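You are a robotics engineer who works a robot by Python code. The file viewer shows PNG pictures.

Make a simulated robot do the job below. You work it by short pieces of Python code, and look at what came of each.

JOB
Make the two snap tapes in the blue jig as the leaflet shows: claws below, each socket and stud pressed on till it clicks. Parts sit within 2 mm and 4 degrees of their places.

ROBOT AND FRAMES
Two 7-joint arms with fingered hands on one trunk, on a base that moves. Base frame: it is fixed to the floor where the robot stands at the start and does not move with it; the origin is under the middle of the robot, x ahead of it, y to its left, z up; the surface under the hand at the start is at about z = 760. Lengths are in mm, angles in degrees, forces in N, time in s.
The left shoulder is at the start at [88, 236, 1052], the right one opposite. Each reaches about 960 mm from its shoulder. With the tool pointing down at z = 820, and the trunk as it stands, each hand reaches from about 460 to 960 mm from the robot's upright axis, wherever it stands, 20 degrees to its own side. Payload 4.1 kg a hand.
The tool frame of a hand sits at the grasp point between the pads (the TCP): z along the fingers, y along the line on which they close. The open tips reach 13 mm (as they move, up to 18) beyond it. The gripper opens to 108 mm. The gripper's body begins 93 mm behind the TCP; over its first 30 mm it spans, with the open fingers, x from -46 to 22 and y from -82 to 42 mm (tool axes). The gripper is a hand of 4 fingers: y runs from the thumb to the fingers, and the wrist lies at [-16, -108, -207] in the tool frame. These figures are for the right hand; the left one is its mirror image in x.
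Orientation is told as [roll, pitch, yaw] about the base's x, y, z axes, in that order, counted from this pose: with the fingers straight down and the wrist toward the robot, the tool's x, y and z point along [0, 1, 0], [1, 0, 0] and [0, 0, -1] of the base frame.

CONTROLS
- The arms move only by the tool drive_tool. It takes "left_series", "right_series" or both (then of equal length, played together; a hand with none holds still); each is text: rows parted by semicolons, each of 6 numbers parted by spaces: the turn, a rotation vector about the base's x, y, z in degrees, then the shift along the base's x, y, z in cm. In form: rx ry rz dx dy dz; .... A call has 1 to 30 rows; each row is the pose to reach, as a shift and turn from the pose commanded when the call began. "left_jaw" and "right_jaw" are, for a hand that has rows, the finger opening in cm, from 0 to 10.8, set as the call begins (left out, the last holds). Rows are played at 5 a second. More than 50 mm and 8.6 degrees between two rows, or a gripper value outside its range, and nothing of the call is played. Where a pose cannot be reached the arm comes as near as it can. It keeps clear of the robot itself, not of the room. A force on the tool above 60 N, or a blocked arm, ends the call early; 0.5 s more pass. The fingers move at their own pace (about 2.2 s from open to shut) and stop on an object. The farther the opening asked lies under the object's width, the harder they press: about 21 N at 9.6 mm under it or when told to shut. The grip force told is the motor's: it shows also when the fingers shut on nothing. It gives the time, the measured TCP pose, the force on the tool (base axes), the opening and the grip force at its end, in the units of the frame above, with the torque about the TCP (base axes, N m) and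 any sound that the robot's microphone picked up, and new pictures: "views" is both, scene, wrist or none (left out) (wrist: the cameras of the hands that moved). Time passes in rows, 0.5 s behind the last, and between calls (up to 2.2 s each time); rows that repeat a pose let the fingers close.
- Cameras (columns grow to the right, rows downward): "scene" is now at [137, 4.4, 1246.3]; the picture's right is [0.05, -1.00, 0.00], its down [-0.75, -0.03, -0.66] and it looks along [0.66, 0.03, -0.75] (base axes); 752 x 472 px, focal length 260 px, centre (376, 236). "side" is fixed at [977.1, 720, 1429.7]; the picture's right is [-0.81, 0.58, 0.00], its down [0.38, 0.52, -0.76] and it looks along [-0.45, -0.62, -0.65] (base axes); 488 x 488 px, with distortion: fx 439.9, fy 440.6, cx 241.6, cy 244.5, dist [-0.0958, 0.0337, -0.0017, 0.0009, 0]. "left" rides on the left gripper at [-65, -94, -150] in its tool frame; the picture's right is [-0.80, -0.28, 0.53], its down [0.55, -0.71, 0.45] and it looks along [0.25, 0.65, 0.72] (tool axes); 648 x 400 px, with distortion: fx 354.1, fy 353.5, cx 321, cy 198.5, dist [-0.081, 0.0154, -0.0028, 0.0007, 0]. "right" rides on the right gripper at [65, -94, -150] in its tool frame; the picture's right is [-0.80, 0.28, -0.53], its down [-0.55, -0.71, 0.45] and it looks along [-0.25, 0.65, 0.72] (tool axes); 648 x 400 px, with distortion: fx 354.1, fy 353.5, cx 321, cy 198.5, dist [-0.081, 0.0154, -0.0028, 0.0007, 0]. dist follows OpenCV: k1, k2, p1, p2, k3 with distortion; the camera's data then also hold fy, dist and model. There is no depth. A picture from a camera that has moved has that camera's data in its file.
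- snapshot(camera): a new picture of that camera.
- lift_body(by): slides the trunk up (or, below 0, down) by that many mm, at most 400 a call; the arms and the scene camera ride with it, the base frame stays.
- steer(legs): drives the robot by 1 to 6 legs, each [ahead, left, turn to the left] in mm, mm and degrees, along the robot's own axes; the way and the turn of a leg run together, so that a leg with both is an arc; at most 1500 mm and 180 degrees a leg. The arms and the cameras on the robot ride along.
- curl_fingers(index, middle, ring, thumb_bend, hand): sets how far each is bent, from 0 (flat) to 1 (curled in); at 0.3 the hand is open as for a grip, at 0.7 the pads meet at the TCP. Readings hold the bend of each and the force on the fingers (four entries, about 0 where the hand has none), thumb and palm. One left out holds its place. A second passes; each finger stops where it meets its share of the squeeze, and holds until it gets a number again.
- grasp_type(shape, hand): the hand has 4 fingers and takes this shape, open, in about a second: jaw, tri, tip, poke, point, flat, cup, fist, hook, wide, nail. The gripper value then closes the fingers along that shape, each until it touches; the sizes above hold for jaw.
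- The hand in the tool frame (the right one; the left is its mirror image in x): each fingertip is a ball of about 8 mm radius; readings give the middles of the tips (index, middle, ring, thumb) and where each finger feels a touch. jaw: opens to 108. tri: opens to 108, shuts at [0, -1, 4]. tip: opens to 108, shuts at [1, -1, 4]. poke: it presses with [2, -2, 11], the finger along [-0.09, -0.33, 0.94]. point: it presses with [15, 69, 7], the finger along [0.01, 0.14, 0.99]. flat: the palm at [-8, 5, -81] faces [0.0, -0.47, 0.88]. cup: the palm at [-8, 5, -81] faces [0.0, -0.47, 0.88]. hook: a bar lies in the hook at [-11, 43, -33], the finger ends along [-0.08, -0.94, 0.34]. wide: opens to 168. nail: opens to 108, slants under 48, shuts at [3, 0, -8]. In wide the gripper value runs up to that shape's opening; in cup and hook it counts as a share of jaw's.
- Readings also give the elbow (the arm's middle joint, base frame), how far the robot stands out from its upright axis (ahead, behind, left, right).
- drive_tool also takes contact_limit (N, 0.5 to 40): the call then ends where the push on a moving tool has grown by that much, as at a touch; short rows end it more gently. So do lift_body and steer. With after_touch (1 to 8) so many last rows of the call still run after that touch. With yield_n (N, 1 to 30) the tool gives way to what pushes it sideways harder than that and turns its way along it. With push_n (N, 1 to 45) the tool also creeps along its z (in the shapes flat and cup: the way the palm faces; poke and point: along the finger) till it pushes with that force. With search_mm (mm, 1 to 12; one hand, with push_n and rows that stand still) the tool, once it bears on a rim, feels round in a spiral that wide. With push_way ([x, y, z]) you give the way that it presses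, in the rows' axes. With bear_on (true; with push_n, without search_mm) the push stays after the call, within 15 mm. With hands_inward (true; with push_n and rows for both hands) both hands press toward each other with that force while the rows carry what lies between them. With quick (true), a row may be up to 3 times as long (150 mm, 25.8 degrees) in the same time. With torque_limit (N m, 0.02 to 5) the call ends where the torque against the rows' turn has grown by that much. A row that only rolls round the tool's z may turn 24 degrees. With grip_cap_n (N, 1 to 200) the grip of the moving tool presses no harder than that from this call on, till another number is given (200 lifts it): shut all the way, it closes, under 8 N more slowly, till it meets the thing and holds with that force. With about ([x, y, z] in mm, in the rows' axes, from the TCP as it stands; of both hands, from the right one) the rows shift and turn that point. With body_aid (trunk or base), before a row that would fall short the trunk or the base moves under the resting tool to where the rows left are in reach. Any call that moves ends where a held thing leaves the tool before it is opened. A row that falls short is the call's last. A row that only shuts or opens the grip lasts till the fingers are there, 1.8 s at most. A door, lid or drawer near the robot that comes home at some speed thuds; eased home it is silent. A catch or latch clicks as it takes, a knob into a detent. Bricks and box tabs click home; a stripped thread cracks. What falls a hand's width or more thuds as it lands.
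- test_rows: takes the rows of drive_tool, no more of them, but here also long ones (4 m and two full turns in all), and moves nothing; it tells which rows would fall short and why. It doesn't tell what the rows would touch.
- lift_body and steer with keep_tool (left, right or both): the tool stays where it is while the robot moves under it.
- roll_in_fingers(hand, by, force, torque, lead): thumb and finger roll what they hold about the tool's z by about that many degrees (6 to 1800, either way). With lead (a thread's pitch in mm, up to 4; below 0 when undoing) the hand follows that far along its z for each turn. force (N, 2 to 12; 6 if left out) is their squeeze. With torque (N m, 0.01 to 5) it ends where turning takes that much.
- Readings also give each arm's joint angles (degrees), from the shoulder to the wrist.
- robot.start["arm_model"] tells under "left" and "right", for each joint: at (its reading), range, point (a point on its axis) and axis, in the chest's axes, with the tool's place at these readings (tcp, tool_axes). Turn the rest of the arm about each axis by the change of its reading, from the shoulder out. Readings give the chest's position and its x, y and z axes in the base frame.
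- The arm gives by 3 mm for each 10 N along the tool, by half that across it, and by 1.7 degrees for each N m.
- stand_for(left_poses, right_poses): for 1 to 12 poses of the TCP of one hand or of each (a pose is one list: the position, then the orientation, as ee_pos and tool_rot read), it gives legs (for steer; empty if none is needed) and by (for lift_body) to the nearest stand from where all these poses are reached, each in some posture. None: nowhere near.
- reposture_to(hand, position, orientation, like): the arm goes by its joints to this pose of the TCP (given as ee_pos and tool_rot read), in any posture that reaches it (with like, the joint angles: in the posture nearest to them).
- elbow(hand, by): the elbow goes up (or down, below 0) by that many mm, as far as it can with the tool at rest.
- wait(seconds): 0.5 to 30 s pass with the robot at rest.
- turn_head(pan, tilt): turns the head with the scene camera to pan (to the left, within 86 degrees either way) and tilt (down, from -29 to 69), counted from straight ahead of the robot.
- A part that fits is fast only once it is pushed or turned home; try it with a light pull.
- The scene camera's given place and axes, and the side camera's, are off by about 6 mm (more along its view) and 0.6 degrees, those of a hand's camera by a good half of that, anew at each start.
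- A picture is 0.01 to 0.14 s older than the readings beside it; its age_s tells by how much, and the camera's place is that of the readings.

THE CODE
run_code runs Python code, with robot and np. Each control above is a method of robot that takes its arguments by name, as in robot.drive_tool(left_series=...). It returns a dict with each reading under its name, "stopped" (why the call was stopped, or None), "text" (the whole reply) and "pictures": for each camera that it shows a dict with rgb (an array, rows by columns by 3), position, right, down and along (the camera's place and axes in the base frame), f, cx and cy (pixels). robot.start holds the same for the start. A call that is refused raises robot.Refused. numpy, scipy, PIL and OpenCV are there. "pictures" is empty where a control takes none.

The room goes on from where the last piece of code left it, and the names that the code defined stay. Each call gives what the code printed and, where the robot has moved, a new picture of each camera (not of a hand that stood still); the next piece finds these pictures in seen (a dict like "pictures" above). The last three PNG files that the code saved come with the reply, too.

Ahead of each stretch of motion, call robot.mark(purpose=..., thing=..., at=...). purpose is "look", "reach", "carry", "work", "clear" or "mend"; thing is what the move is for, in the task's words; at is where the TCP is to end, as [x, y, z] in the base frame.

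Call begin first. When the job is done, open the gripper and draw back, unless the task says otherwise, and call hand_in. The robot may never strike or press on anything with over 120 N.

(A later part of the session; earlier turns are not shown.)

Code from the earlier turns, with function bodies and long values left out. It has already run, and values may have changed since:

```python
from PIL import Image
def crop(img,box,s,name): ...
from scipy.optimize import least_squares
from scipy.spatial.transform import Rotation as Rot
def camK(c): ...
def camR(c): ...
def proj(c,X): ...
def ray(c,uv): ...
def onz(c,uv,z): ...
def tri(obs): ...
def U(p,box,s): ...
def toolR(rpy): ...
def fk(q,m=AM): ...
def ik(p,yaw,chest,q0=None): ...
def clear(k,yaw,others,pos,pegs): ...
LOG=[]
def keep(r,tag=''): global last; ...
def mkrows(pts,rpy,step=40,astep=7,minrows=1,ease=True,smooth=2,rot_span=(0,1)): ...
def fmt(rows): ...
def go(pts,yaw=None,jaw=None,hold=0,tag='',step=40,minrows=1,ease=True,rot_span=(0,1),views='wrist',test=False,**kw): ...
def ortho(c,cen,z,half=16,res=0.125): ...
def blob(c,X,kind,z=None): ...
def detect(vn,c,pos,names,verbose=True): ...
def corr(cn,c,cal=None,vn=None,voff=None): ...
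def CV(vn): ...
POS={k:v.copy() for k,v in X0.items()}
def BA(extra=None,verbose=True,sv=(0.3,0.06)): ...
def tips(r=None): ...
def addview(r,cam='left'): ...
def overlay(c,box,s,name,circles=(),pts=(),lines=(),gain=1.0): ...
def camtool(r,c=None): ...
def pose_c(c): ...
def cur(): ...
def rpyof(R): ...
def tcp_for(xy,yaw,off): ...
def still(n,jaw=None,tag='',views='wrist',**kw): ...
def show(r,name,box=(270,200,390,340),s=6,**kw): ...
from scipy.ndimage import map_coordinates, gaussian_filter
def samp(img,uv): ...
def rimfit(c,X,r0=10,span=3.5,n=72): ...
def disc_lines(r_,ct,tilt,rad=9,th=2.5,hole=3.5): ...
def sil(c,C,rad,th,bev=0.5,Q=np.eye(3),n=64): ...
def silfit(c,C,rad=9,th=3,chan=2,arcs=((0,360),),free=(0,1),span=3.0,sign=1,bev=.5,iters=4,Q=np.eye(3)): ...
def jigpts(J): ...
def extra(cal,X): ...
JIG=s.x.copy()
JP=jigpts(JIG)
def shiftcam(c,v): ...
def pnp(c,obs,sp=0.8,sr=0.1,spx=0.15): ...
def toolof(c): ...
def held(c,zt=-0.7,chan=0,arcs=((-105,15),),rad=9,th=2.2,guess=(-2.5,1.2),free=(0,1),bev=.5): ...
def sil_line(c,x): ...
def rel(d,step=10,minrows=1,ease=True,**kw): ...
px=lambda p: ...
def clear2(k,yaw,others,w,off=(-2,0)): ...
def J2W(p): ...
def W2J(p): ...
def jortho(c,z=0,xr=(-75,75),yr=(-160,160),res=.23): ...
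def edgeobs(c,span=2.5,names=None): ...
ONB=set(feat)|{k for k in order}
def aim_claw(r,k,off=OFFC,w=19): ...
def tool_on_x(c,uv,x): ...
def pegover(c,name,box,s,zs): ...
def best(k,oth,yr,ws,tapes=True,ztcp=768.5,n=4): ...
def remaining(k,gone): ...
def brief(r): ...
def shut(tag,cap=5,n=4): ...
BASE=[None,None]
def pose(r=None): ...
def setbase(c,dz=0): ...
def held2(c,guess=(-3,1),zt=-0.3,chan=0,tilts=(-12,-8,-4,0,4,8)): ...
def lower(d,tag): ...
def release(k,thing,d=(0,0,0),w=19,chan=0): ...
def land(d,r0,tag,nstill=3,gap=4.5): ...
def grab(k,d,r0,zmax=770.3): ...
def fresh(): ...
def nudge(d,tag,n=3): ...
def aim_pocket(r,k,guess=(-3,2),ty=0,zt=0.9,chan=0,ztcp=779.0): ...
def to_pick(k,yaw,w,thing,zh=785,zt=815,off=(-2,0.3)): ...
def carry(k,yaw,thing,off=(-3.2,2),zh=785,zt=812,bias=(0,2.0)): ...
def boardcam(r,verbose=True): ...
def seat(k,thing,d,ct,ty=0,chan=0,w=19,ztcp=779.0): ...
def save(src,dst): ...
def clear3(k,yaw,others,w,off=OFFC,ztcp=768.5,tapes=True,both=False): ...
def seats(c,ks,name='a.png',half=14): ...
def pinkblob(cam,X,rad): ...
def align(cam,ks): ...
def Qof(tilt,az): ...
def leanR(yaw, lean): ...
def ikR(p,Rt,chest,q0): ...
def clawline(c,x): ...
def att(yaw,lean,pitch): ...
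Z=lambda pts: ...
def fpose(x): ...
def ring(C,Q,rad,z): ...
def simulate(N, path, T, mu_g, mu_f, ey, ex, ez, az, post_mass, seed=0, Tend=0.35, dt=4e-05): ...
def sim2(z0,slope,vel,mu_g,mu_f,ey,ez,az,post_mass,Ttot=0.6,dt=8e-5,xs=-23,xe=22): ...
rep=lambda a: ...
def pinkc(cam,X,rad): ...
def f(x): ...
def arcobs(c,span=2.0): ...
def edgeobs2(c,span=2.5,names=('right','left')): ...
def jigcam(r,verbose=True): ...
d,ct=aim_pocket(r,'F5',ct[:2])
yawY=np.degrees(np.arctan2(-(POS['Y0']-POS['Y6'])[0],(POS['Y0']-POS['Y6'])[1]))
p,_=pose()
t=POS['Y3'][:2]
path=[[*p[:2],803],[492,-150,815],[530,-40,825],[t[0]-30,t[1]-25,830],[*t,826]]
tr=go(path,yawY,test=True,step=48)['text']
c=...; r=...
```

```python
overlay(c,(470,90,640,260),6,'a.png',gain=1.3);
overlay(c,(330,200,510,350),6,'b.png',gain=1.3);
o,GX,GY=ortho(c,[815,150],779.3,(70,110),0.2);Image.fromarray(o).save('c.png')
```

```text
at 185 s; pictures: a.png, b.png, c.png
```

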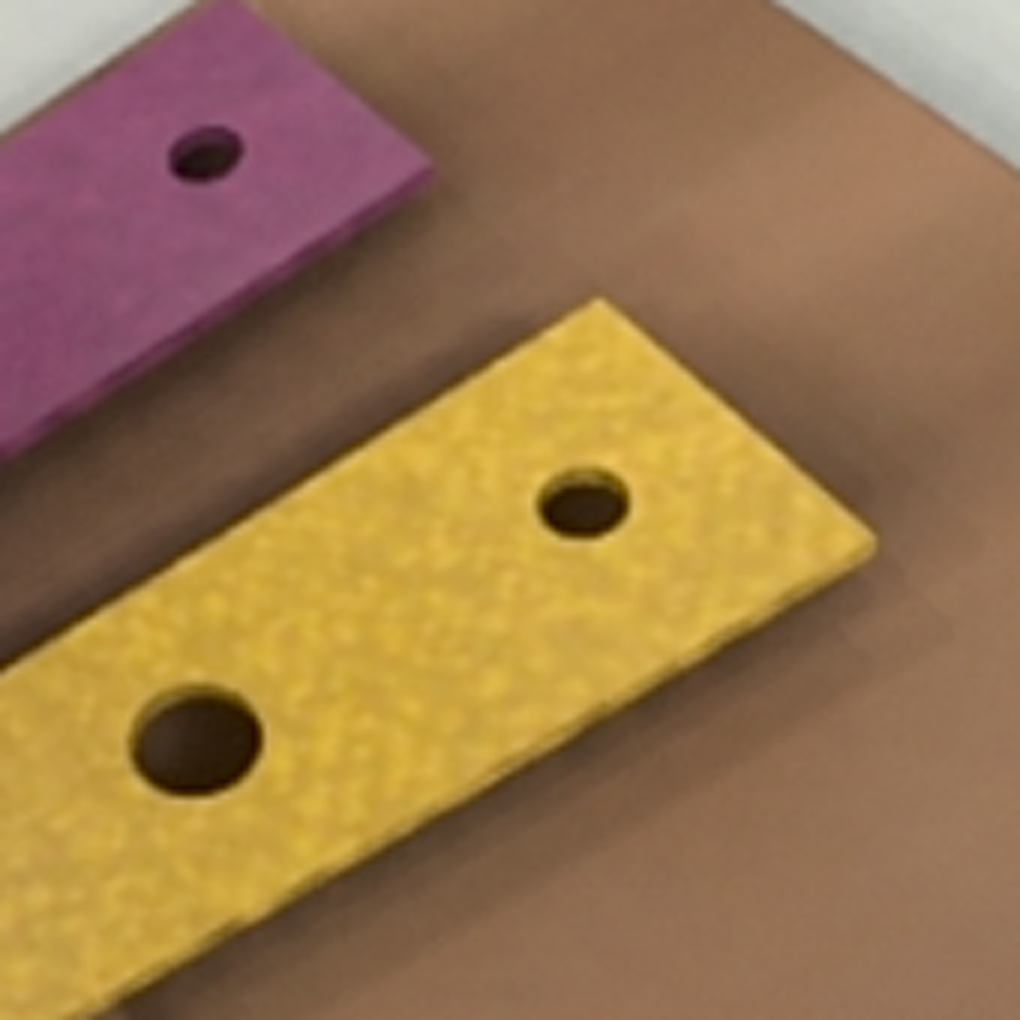

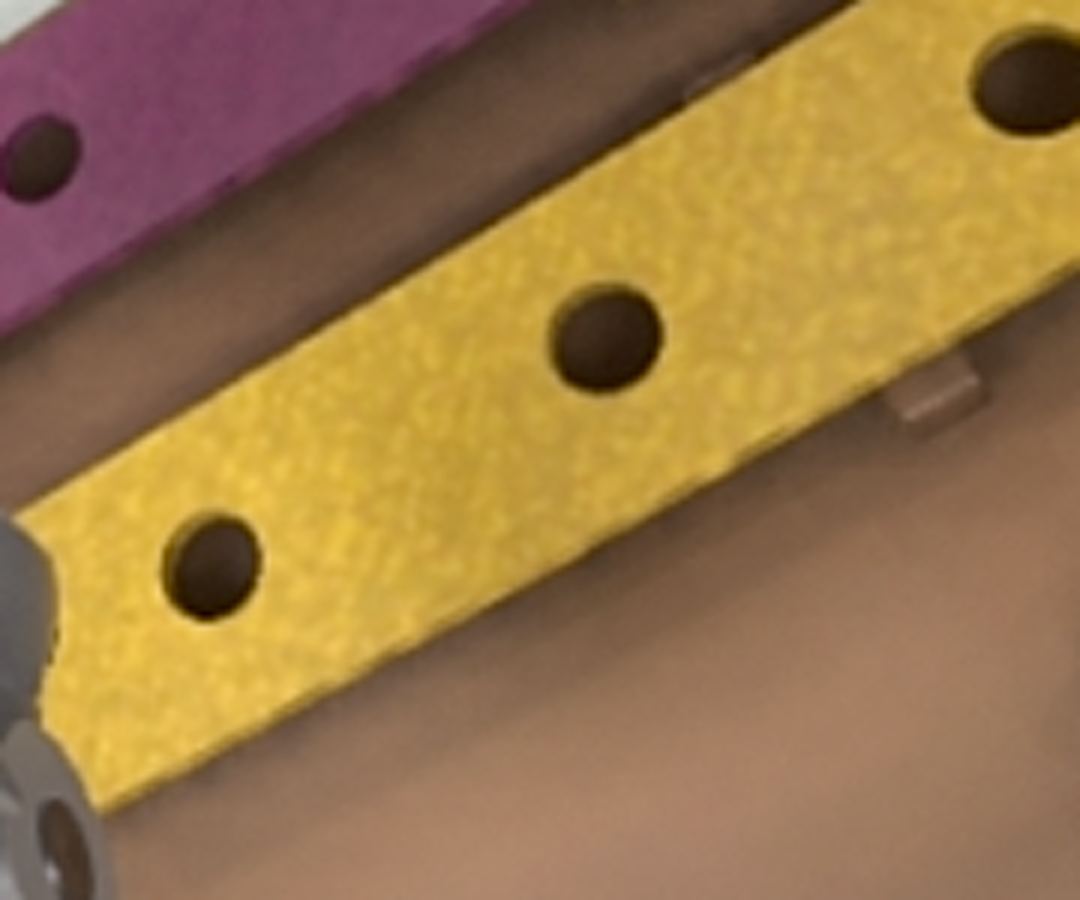

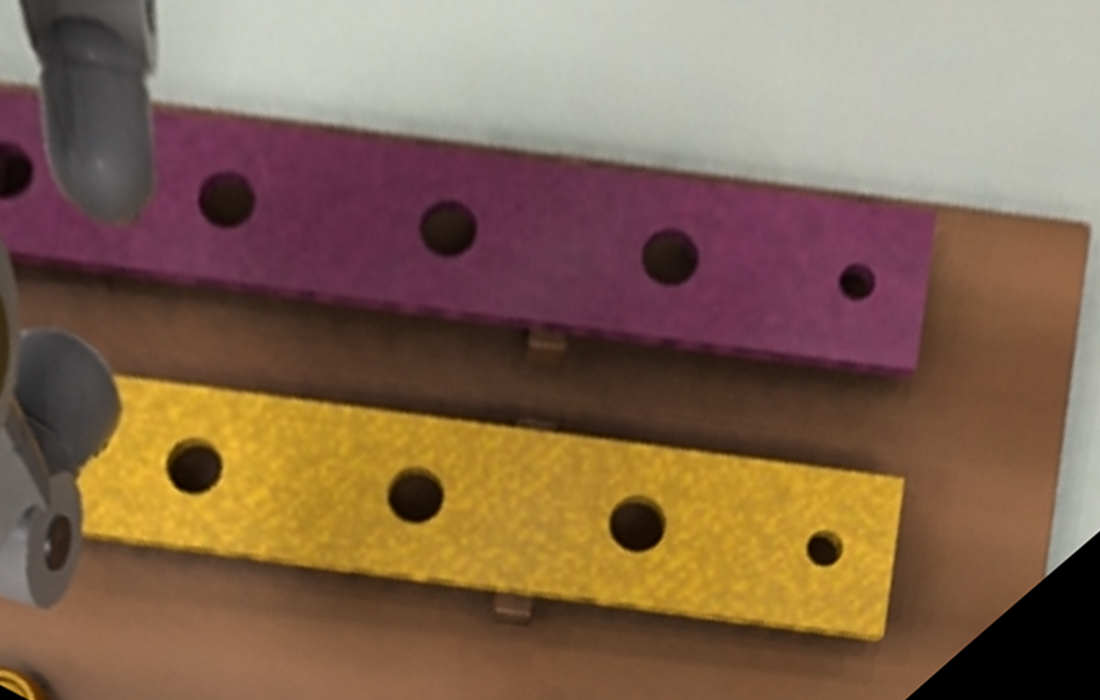

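```python
r=keep(robot.grasp_type(shape='tri',hand='left'),'tri');brief(r);print(r['left_fingertips'])
off0=toolof(c)[0]-np.array(LOG[-2][1]['left_ee_pos']);print(off0)
BASE[0]=last;BASE[1]=toolof(c)
r=go([[*POS['Y3'][:2],798]],yawY,jaw=39,minrows=6,hold=2,tag='Y hover');print(r['left_fingertips'])
c=boardcam(r);setbase(c);p,R=toolof(c);print(p,rpyof(R))
T_=p+np.array(r['left_fingertips'])@R.T;print(T_)
overlay(c,(220,150,460,390),4,'a.png',pts=[(q,8,(0,255,0)) for q in T_],gain=1.3);
```

```text
t 185.7 stop None pos [791.98 222.4  826.49] rot [ 0.12  0.09 -7.16] F [0.3, -0.2, 0.2] T [-0.01, 0.01, -0.03] w 103.0 g 0.0 ff [0.1, 0.0, 0.0, 0.0, 0.0, 0.0]
   tips [-8.5, 59.9, 4.5] [6.9, -58.8, 3.5] touch None meanF None
[[-8.5, 59.9, 4.5], [10.1, 57.7, 4.1], [26.8, -8.0, -60.3], [6.9, -58.8, 3.5]]
[ 1.99 -0.72 -0.75]
t 187.7 stop None pos [790.6  219.46 798.33] rot [-0.33  0.06 -7.71] F [-0.5, -0.3, 0.6] T [-0.04, -0.01, -0.03] w 38.7 g 0.0 ff [0.0, 0.0, 0.1, 0.0, 0.1, 0.1]
   tips [-9.0, 26.7, 5.4] [1.8, -26.8, 3.3] touch None meanF [-0.33, -0.07, 0.21]
[[-9.0, 26.7, 5.4], [9.3, 26.8, 3.9], [27.5, -8.1, -59.3], [1.8, -26.8, 3.3]]
board marks ['V4', 'V5', 'V6', 'Y0', 'Y3', 'Y4', 'Y5', 'Y6'] corr [ 2.04  0.81 -0.53  0.01 -0.02  0.05] maxerr 0.31
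[792.66 220.37 797.85] [-0.31  0.04 -7.67]
[[817.91 207.86 792.48]
 [820.45 225.99 793.88]
 [788.38 249.03 857.  ]
 [766.33 225.72 794.56]]
at 188 s; pictures: scene, left, side, a.png
```

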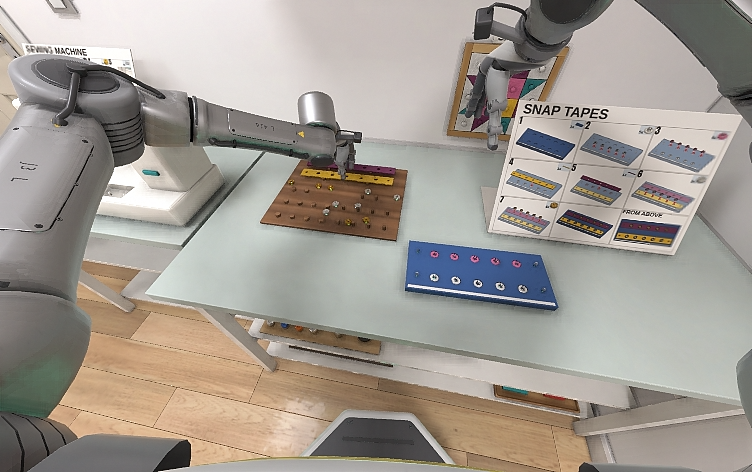

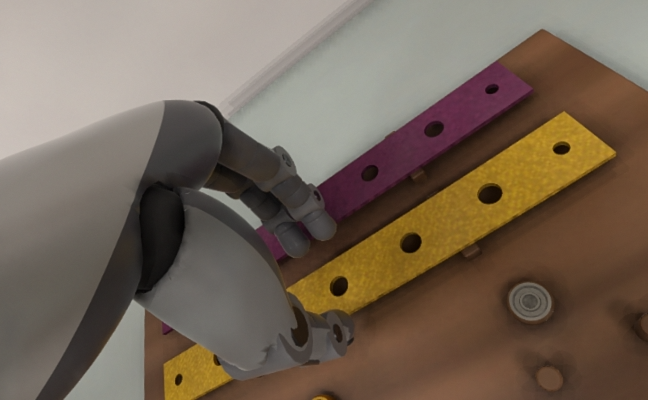

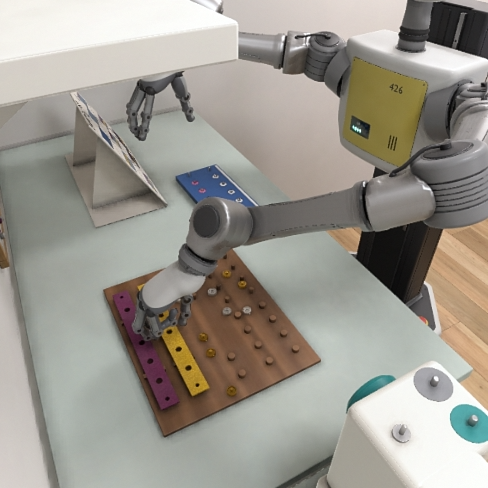

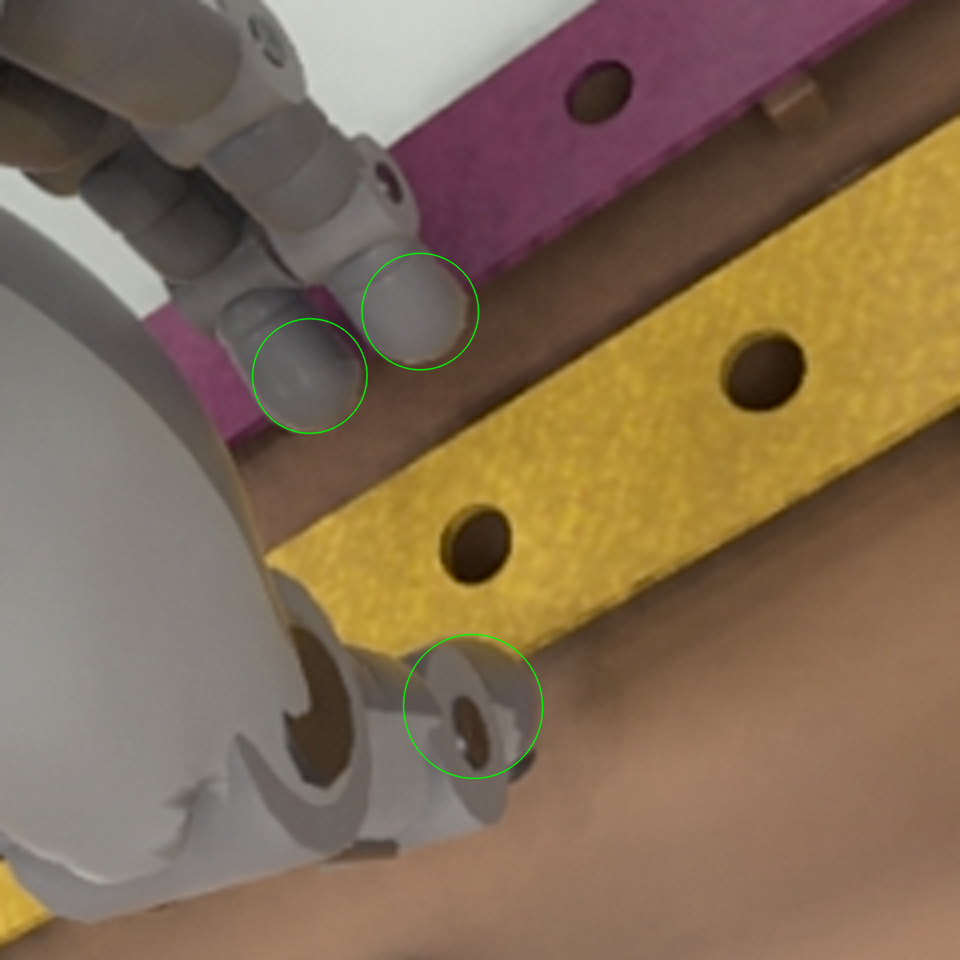

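```python
d=np.r_[POS['Y3'][:2]-p[:2],782.3-p[2]];print(d)
rv=Rot.from_matrix(toolR([0,0,yawY])@R.T).as_rotvec(degrees=True)
rows=[np.r_[rv*a,d[0]*a/10,d[1]*a/10,d[2]*b/10] for a,b in ((.6,.3),(1,.7),(1,1),(1,1))]
r=keep(robot.drive_tool(left_series=fmt(rows),views='wrist'),'Y low');brief(r)
c=boardcam(r);setbase(c);p,R=toolof(c);print(p,rpyof(R))
T_=p+np.array(r['left_fingertips'])@R.T;print(T_)
overlay(c,(220,150,460,390),4,'a.png',gain=1.3);
```

```text
[ -0.46   1.11 -15.55]
t 189.0 stop None pos [791.92 221.36 783.35] rot [ 0.28 -0.02 -7.18] F [-1.1, 0.7, 2.8] T [-0.02, -0.13, 0.01] w 38.5 g 0.1 ff [0.0, 2.9, 0.1, 0.0, 0.0, 0.0]
   tips [-9.0, 26.7, 5.4] [2.0, -27.4, 3.2] touch [None, [9.2, 36.4, 3.9], None, None] meanF None
board marks ['V4', 'V5', 'V6', 'Y0', 'Y3', 'Y4', 'Y5', 'Y6'] corr [ 0.57  0.35 -0.29  0.    0.02  0.04] maxerr 0.34
[792.4  221.78 783.02] [ 0.28  0.01 -7.14]
[[817.78 209.56 777.57]
 [819.74 227.64 779.56]
 [787.75 249.79 842.45]
 [765.46 227.18 779.83]]
at 189 s; pictures: scene, left, side, a.png
```

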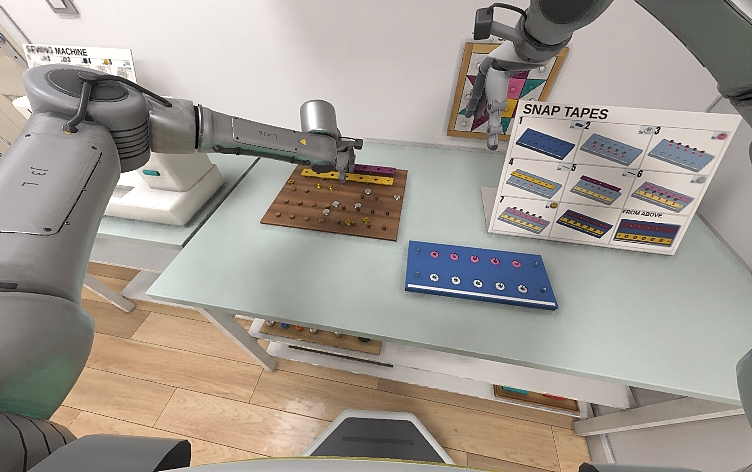

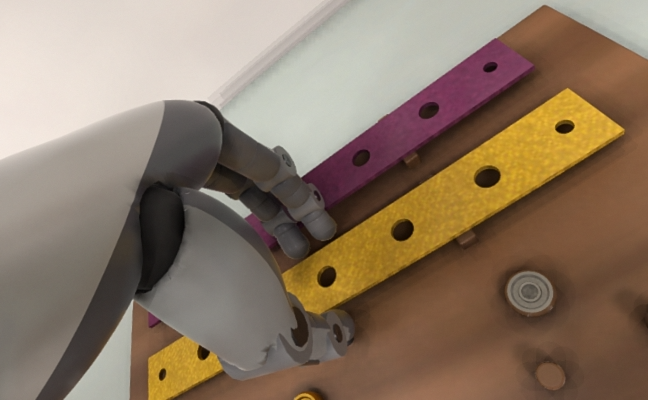

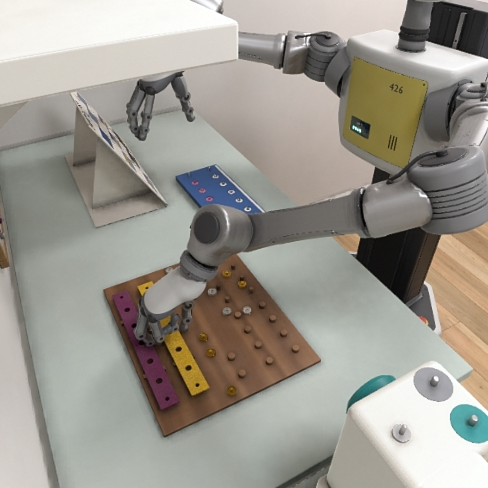

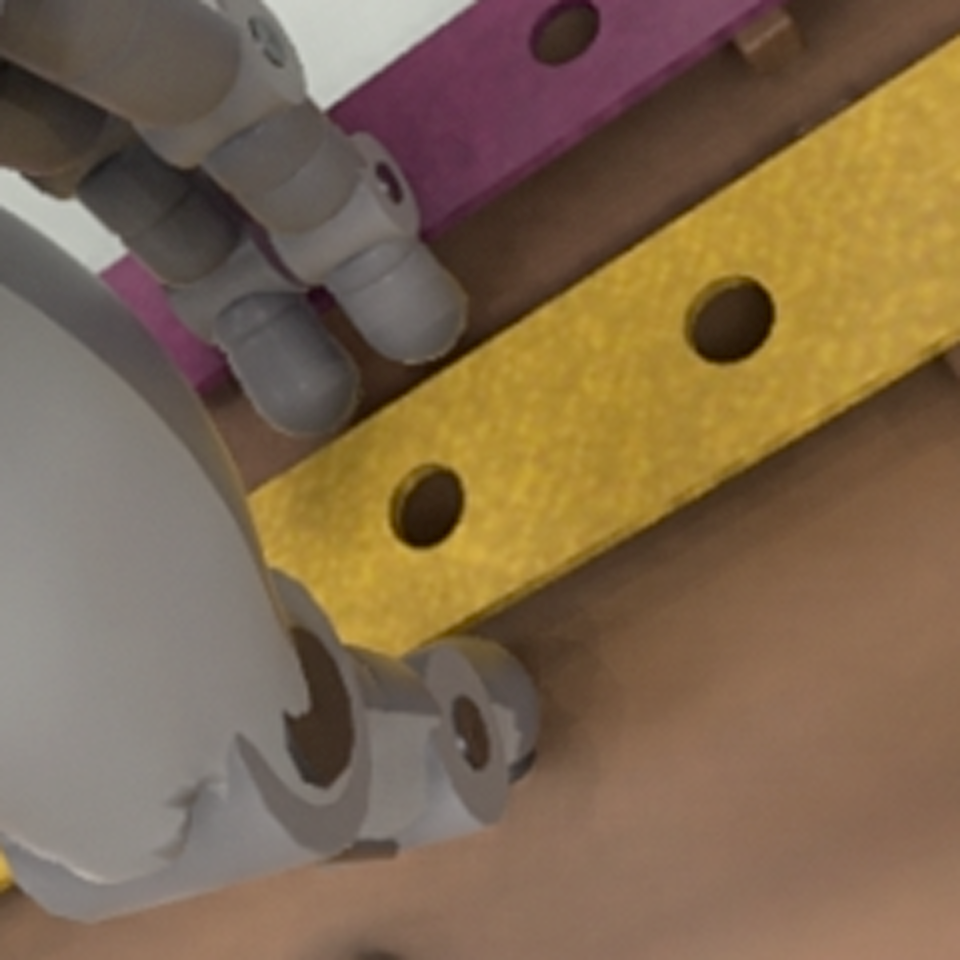

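```python
r=still(3,jaw=15,grip_cap_n=10,tag='Y shut');print(r['left_fingertips'])
c=boardcam(r);p,R=toolof(c);print(p,rpyof(R))
overlay(c,(220,150,460,390),4,'a.png',gain=1.3);
for k in sorted(ONB):
    if k[0] in 'YV':
        b=blob(c,POS[k],'H')
        if b and not b['touch']: print(k,b['p']-POS[k],round(b['d'],1))
```

```text
t 190.7 stop None pos [791.69 221.83 781.74] rot [ 0.17  0.22 -7.19] F [-0.3, 1.0, -0.1] T [-0.01, 0.01, 0.02] w 27.7 g 10.1 ff [5.1, 4.7, 0.0, 0.0, 9.7, 0.0]
   tips [-9.0, 21.0, 3.9] [1.3, -23.2, 4.0] touch [[-9.7, 15.1, 4.3], [9.7, 15.2, 3.8], None, [0.6, -16.3, 2.7]] meanF [-0.17, 0.18, 1.06]
[[-9.0, 21.0, 3.9], [10.3, 21.5, 4.2], [27.5, -5.9, -68.5], [1.3, -23.2, 4.0]]
board marks ['V4', 'V5', 'V6', 'Y0', 'Y1', 'Y3', 'Y4', 'Y5', 'Y6'] corr [ 0.61 -0.11 -0.54  0.02 -0.05 -0.02] maxerr 0.66
[792.45 221.75 781.3 ] [ 0.2   0.17 -7.21]
V4 [-0.08 -0.08  0.  ] 11.1
V5 [-0.03  0.08  0.  ] 11.0
V6 [-0.14  0.11  0.  ] 6.8
Y0 [ 0.15 -0.2   0.  ] 6.8
Y1 [-0.34  0.2   0.  ] 10.2
Y3 [0.15 0.09 0.  ] 10.9
Y4 [-0.08  0.01  0.  ] 10.8
Y5 [0.09 0.01 0.  ] 10.9
Y6 [ 0.05 -0.16  0.  ] 6.8
at 191 s; pictures: scene, left, side, a.png
```

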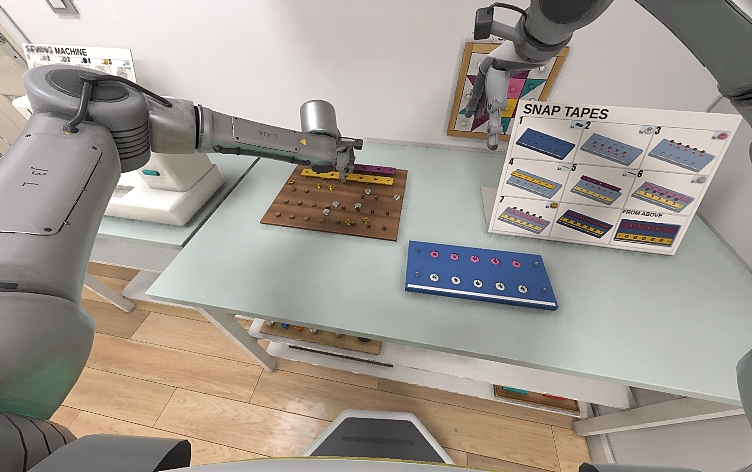

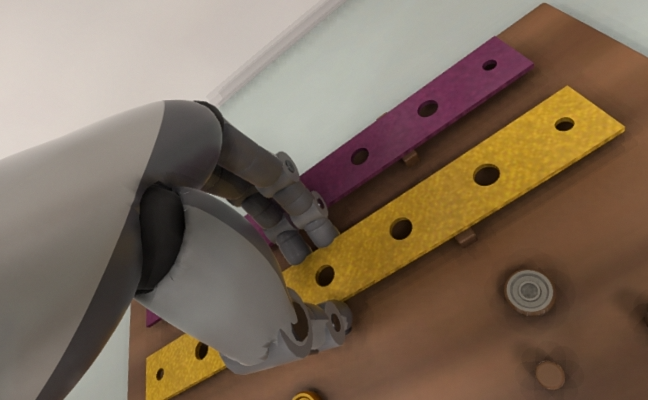

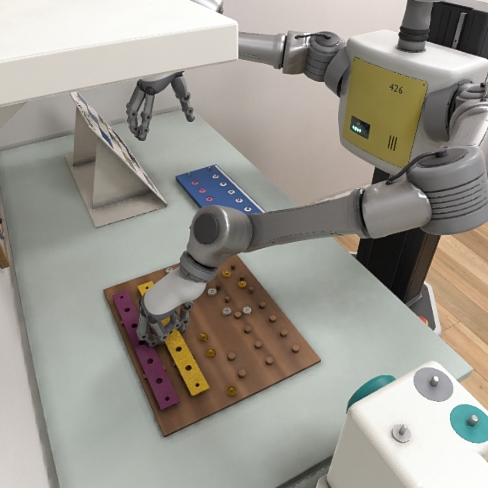

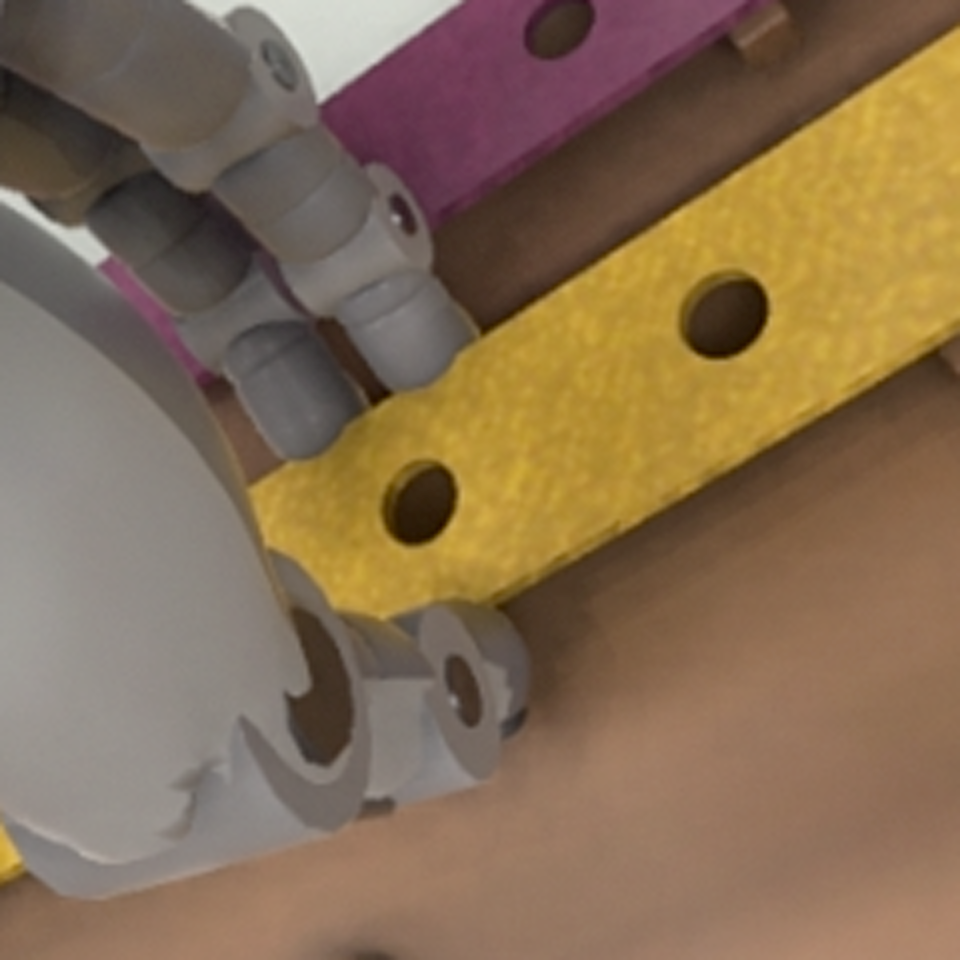

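```python
setbase(c);p,R=toolof(c)
HT={i:(POS['Y%d'%i]-p)@R for i in range(7)};print(HT)
for i in range(7): ONB.discard('Y%d'%i)
yawJ=JIG[3]+(rpyof(R)[2]-yawY);print(yawJ)
t=tcp_for(JP['N3'],yawJ,HT[3][:2]);u=(t-p[:2])/np.linalg.norm(t-p[:2])
path=[[*p[:2],805],[*(p[:2]+u*40),822],[*(t-u*40),822],[*t,812],[*t,802]]
tr=go(path,yawJ,test=True,step=42)['text'];print(tr[:40],len(mkrows(path,[0,0,yawJ],step=42)))
robot.mark(purpose='carry',thing='yellow tape',at=[*t,789])
r=go(path,yawJ,step=42,hold=1,tag='Y carry');print(r['left_fingertips'])
```

```text
{0: array([127.62,   0.43,   3.94]), 1: array([89.69,  0.32,  3.81]), 2: array([44.8 ,  0.02,  3.68]), 3: array([-0.31, -0.2 ,  3.52]), 4: array([-45.17,  -0.29,   3.36]), 5: array([-90.3 ,  -0.54,   3.2 ]), 6: array([-128.16,   -0.58,    3.06])}
-5.843031378159643
every row is in reach
left fingertips at 17
t 195.5 stop None pos [433.65 -97.52 803.34] rot [ 0.09 -0.15 -6.07] F [1.1, 0.6, 0.0] T [-0.03, -0.03, 0.02] w 27.5 g 10.4 ff [4.9, 4.5, 0.1, 0.0, 9.5, 0.0]
   tips [-9.3, 20.2, 3.5] [1.3, -23.2, 4.0] touch [[-9.8, 15.0, 3.7], [10.3, 15.3, 4.0], None, [0.8, -16.7, 3.0]] meanF None
[[-9.3, 20.2, 3.5], [10.3, 21.5, 4.2], [26.6, -5.1, -70.3], [1.3, -23.2, 4.0]]
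at 196 s; pictures: scene, left, side
```

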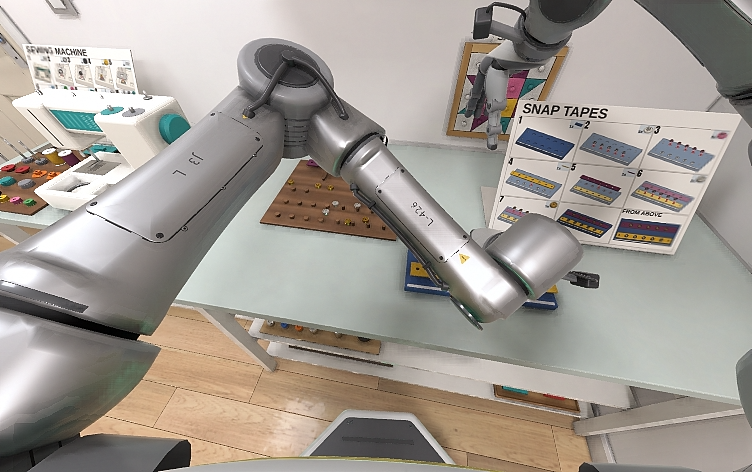

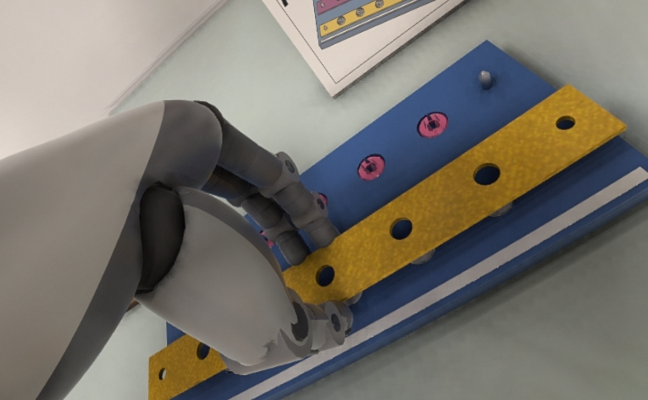

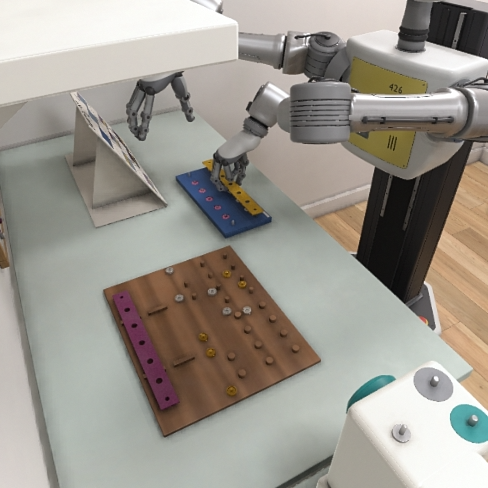

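```python
HS=np.array([128,90,45,0,-45,-90,-128.])
def holeuv(c,X,kind,rad):
    im,GX,GY=ortho(c,X,X[2],rad+4.5,0.1);f=im.astype(float)
    sc=(f[...,0]-f[...,2]) if kind=='Y' else (f[...,0]-f[...,1])
    n=sc.shape[0];a=np.linspace(0,2*np.pi,48,endpoint=False);cen=np.array([n/2-.5,n/2-.5]);r0=rad
    for it in range(3):
        rs=np.arange(max(r0-2.2,.8),r0+2.2,.05)
        uv=cen+rs[None,:,None]/.1*np.stack([np.cos(a),np.sin(a)],1)[:,None,:]
        v=samp(sc,np.clip(uv,0,n-1.01));d=np.gradient(gaussian_filter(v,(0,3),mode='nearest'),axis=1)
        j=d.argmax(1);w=d.max(1);w=np.clip(w/np.median(w),0,1.1);P=uv[np.arange(48),j]
        s=least_squares(lambda x:w*(np.linalg.norm(P-x[:2],axis=1)*.1-x[2]),np.r_[cen,r0],loss='cauchy',f_scale=.25)
        cen=s.x[:2];r0=s.x[2]
    Pw=np.array([GX[0,0]-cen[1]*.1,GY[0,0]-cen[0]*.1,X[2]])
    return proj(c,Pw)[0],r0,np.median(abs(s.fun)),Pw
def tapefit(c,kind,ks=(0,3,4,5,6),ht=None,verbose=True):
    p,R=toolof(c);ht=ht or HT;obs=[]
    for i in ks:
        uv,r0,e,Pw=holeuv(c,p+R@ht[i],kind,3.3 if i in(0,6) else 5.4)
        if verbose:print(' hole',i,(Pw-p)@R-ht[i],round(r0,2),round(e,2))
        if e<.3: obs.append((i,uv))
    def model(x):
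        u=np.array([np.cos(x[3])*np.cos(x[4]),np.sin(x[3])*np.cos(x[4]),np.sin(x[4])]);return x[:3]+HS[:,None]*u
    x0=np.r_[ht[3],np.arctan2((ht[0]-ht[6])[1],256),np.arctan2((ht[0]-ht[6])[2],256)]
    I=[o[0] for o in obs];U=np.array([o[1] for o in obs])
    s=least_squares(lambda x:np.r_[((proj(c,p+model(x)[I]@R.T)-U)/.25).ravel(),(x[2]-x0[2])/.5,(x[4]-x0[4])/.03],x0,loss='soft_l1',x_scale=[1,1,1,.01,.01])
    M=model(s.x);W=p+M@R.T
    if verbose:print('in hand',s.x[:3],np.degrees(s.x[3:]),'res px',np.round(s.fun[:-2]*.25,2))
    return W,{i:M[i] for i in range(7)}
def tapeaim(r,kind,row,ks=(0,3,4,5,6),ht=None):
    c=jigcam(r);setbase(c);p,R=toolof(c);W,ht=tapefit(c,kind,ks,ht)
    e0=W[0]-JP[row+'0'];e6=W[6]-JP[row+'6'];print('tcp',p,rpyof(R),'\n hole0-pin',e0,'hole6-pin',e6)
    dy=JIG[3]-np.degrees(np.arctan2(-(W[0]-W[6])[0],(W[0]-W[6])[1]));d=-(e0+e6)/2;print('dyaw',round(dy,2),'d',d,'pitch',round(np.degrees((W[0]-W[6])[2]/256),2))
    return c,W,ht,d,dy
c,W,ht,d,dy=tapeaim(r,'Y','N')
overlay(c,(440,30,648,250),5,'a.png',circles=[(W[i],3.3 if i in(0,6) else 5.4,(0,255,0)) for i in range(7)]+[(JP['F6']+[0,0,z],2.6,(255,0,0)) for z in (0,5,10,15)],gain=1.3);
overlay(c,(130,300,280,400),6,'b.png',circles=[(W[i],3.3 if i in(0,6) else 5.4,(0,255,0)) for i in range(7)],gain=1.3);
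overlay(c,(465,55,505,100),20,'c.png',circles=[(JP['F6']+[0,0,z],2.6,(255,0,0)) for z in (0,5,10,15)],gain=1.3);
```

```text
jig corr [-0.07 -1.77  0.21  0.15  0.1   0.05] {'far': (15, -0.11), 'sin': (15, -0.1), 'sout': (14, -0.05), 'left': (1, -0.38), 'right': (7, 0.11)} {'F2': (1, 0.18), 'F3': (2, 0.08), 'F4': (10, 0.14), 'F5': (10, 0.13)}
 hole 0 [-2.74 -0.69 -0.01] 3.24 0.14
 hole 3 [-0.14 -0.05 -0.  ] 5.42 0.15
 hole 4 [-0.25 -0.5  -0.  ] 5.11 0.25
 hole 5 [-0.12 -0.02 -0.  ] 5.26 0.2
 hole 6 [-0.86  0.44 -0.  ] 3.45 0.08
in hand [-0.33 -0.14  3.88] [0.49 0.98] res px [ 0.01  0.07  0.13  0.13 -0.6  -0.5  -0.1  -0.3   0.25  0.53]
tcp [433.3  -98.84 803.53] [ 0.22 -0.04 -6.02] 
 hole0-pin [ 1.44 -0.61 21.36] hole6-pin [-0.53 -0.38 24.75]
dyaw 0.44 d [ -0.45   0.49 -23.05] pitch -0.76
at 196 s; pictures: a.png, b.png, c.png
```

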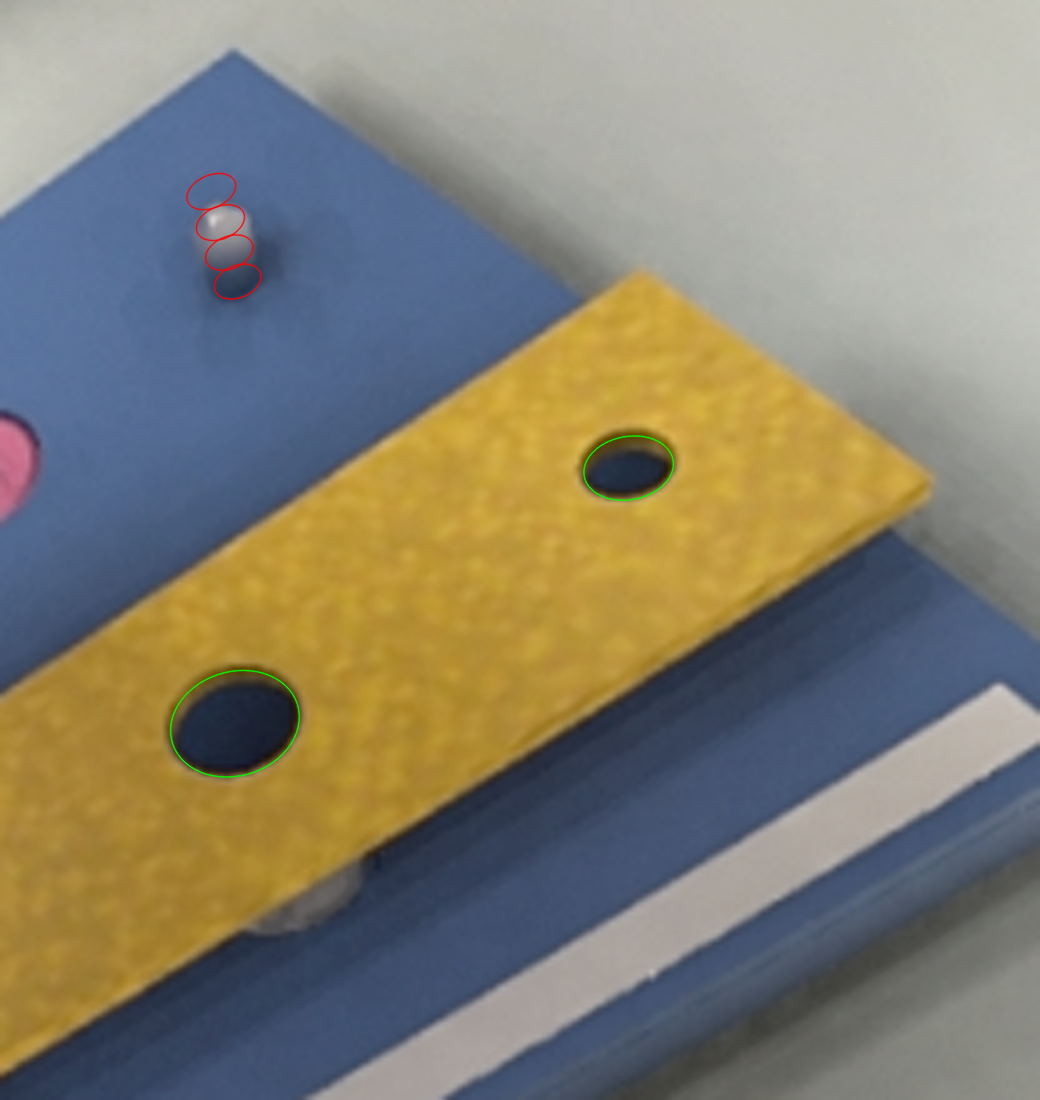

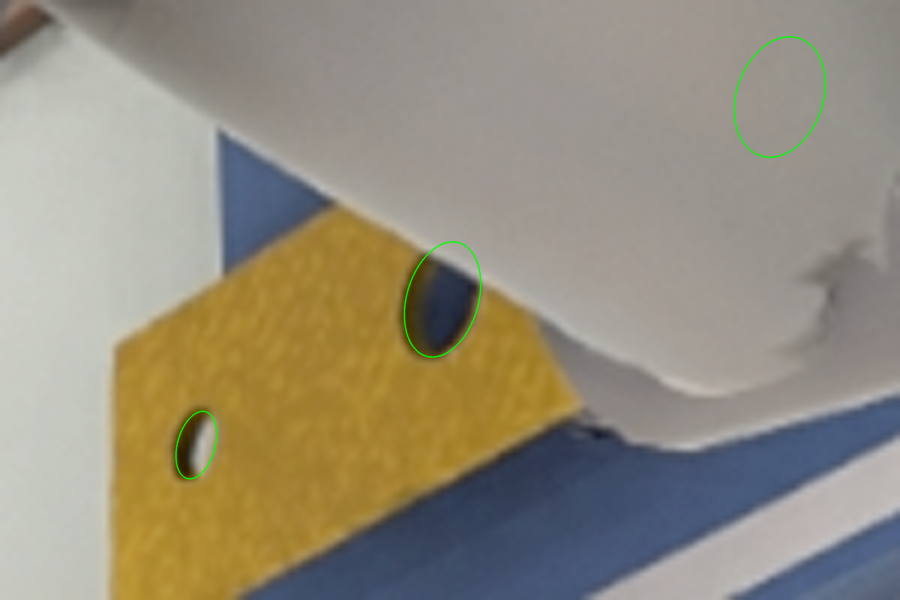

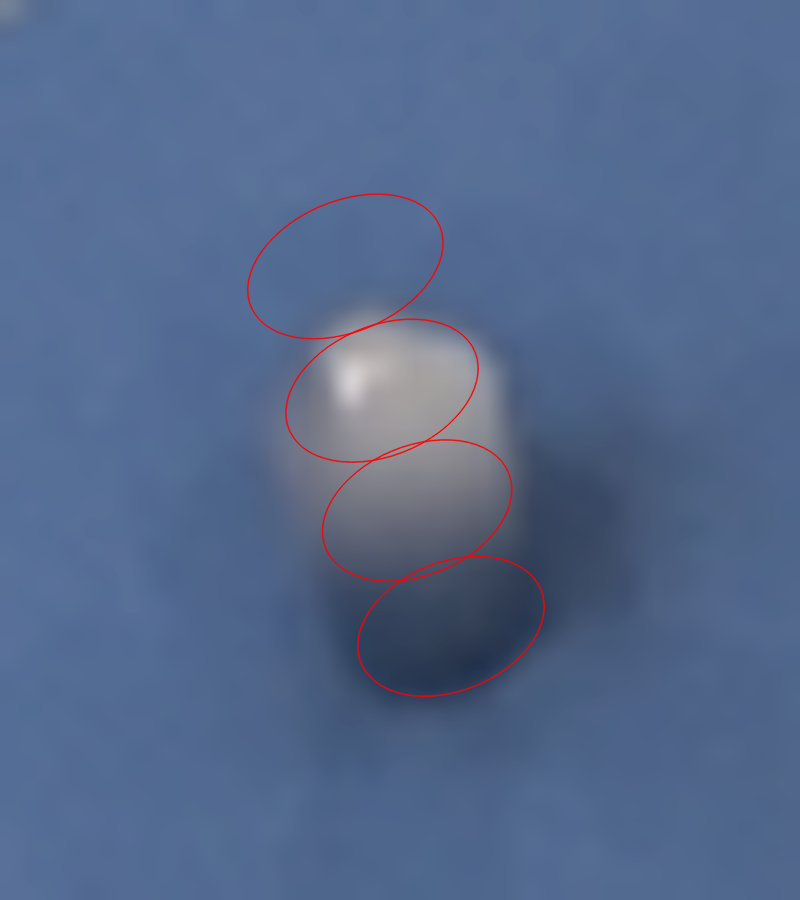

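```python
def tapemove(W,d,dy,zmid,tag,prof=((.6,.3),(1,.7),(1,1),(1,1)),level=1.0,**kw):
    ax=J2W([1,0,0])[0]-JIG[:3];pit=np.degrees((W[0]-W[6])[2]/256)
    rv=-pit*level*ax+np.array([0,0,dy]);dz=zmid-W[3][2]
    rows=[np.r_[rv*a,d[0]*a/10,d[1]*a/10,dz*b/10] for a,b in prof]
    r=keep(robot.drive_tool(left_series=fmt(rows),views='wrist',**kw),tag);brief(r);return r
r=tapemove(W,d,dy,791.0,'Y tips')
c,W,ht,d,dy=tapeaim(r,'Y','N',ht=ht)
overlay(c,(440,30,648,250),5,'a.png',gain=1.3);
overlay(c,(130,300,280,400),6,'b.png',gain=1.3);
```

```text
t 196.8 stop None pos [433.46 -97.28 794.63] rot [ 0.73  0.   -5.59] F [-0.1, -0.3, 1.1] T [-0.01, 0.06, -0.01] w 27.5 g 10.0 ff [4.8, 4.4, 0.0, 0.0, 9.4, 0.0]
   tips [-9.3, 20.2, 3.5] [1.3, -23.2, 4.0] touch [[-9.2, 15.1, 4.1], [10.0, 14.6, 3.9], None, [1.3, -17.4, 3.2]] meanF None
jig corr [-0.86 -1.41  0.3   0.07  0.15  0.06] {'far': (15, -0.11), 'sin': (16, -0.08), 'sout': (14, -0.03), 'left': (2, -0.21), 'right': (7, 0.05)} {'F2': (1, 0.16), 'F3': (4, 0.18), 'F4': (10, 0.1), 'F5': (11, 0.09), 'N4': (2, -0.15)}
 hole 0 [0.21 0.16 0.  ] 3.2 0.1
 hole 3 [0.06 0.16 0.  ] 5.51 0.1
 hole 4 [-0.12 -0.43 -0.  ] 5.14 0.23
 hole 5 [-0.07  0.13 -0.  ] 5.49 0.12
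 hole 6 [-0.12  0.26 -0.  ] 3.44 0.06
in hand [-0.38 -0.1   3.76] [0.46 0.96] res px [ 0.05  0.1   0.12  0.02 -0.66 -0.81 -0.01 -0.01  0.12  0.19]
tcp [432.17 -98.42 794.76] [ 0.78  0.16 -5.52] 
 hole0-pin [-0.83 -0.07 13.99] hole6-pin [-0.46 -0.11 14.82]
dyaw -0.08 d [  0.64   0.09 -14.4 ] pitch -0.19
at 197 s; pictures: scene, left, side, a.png, b.png
```

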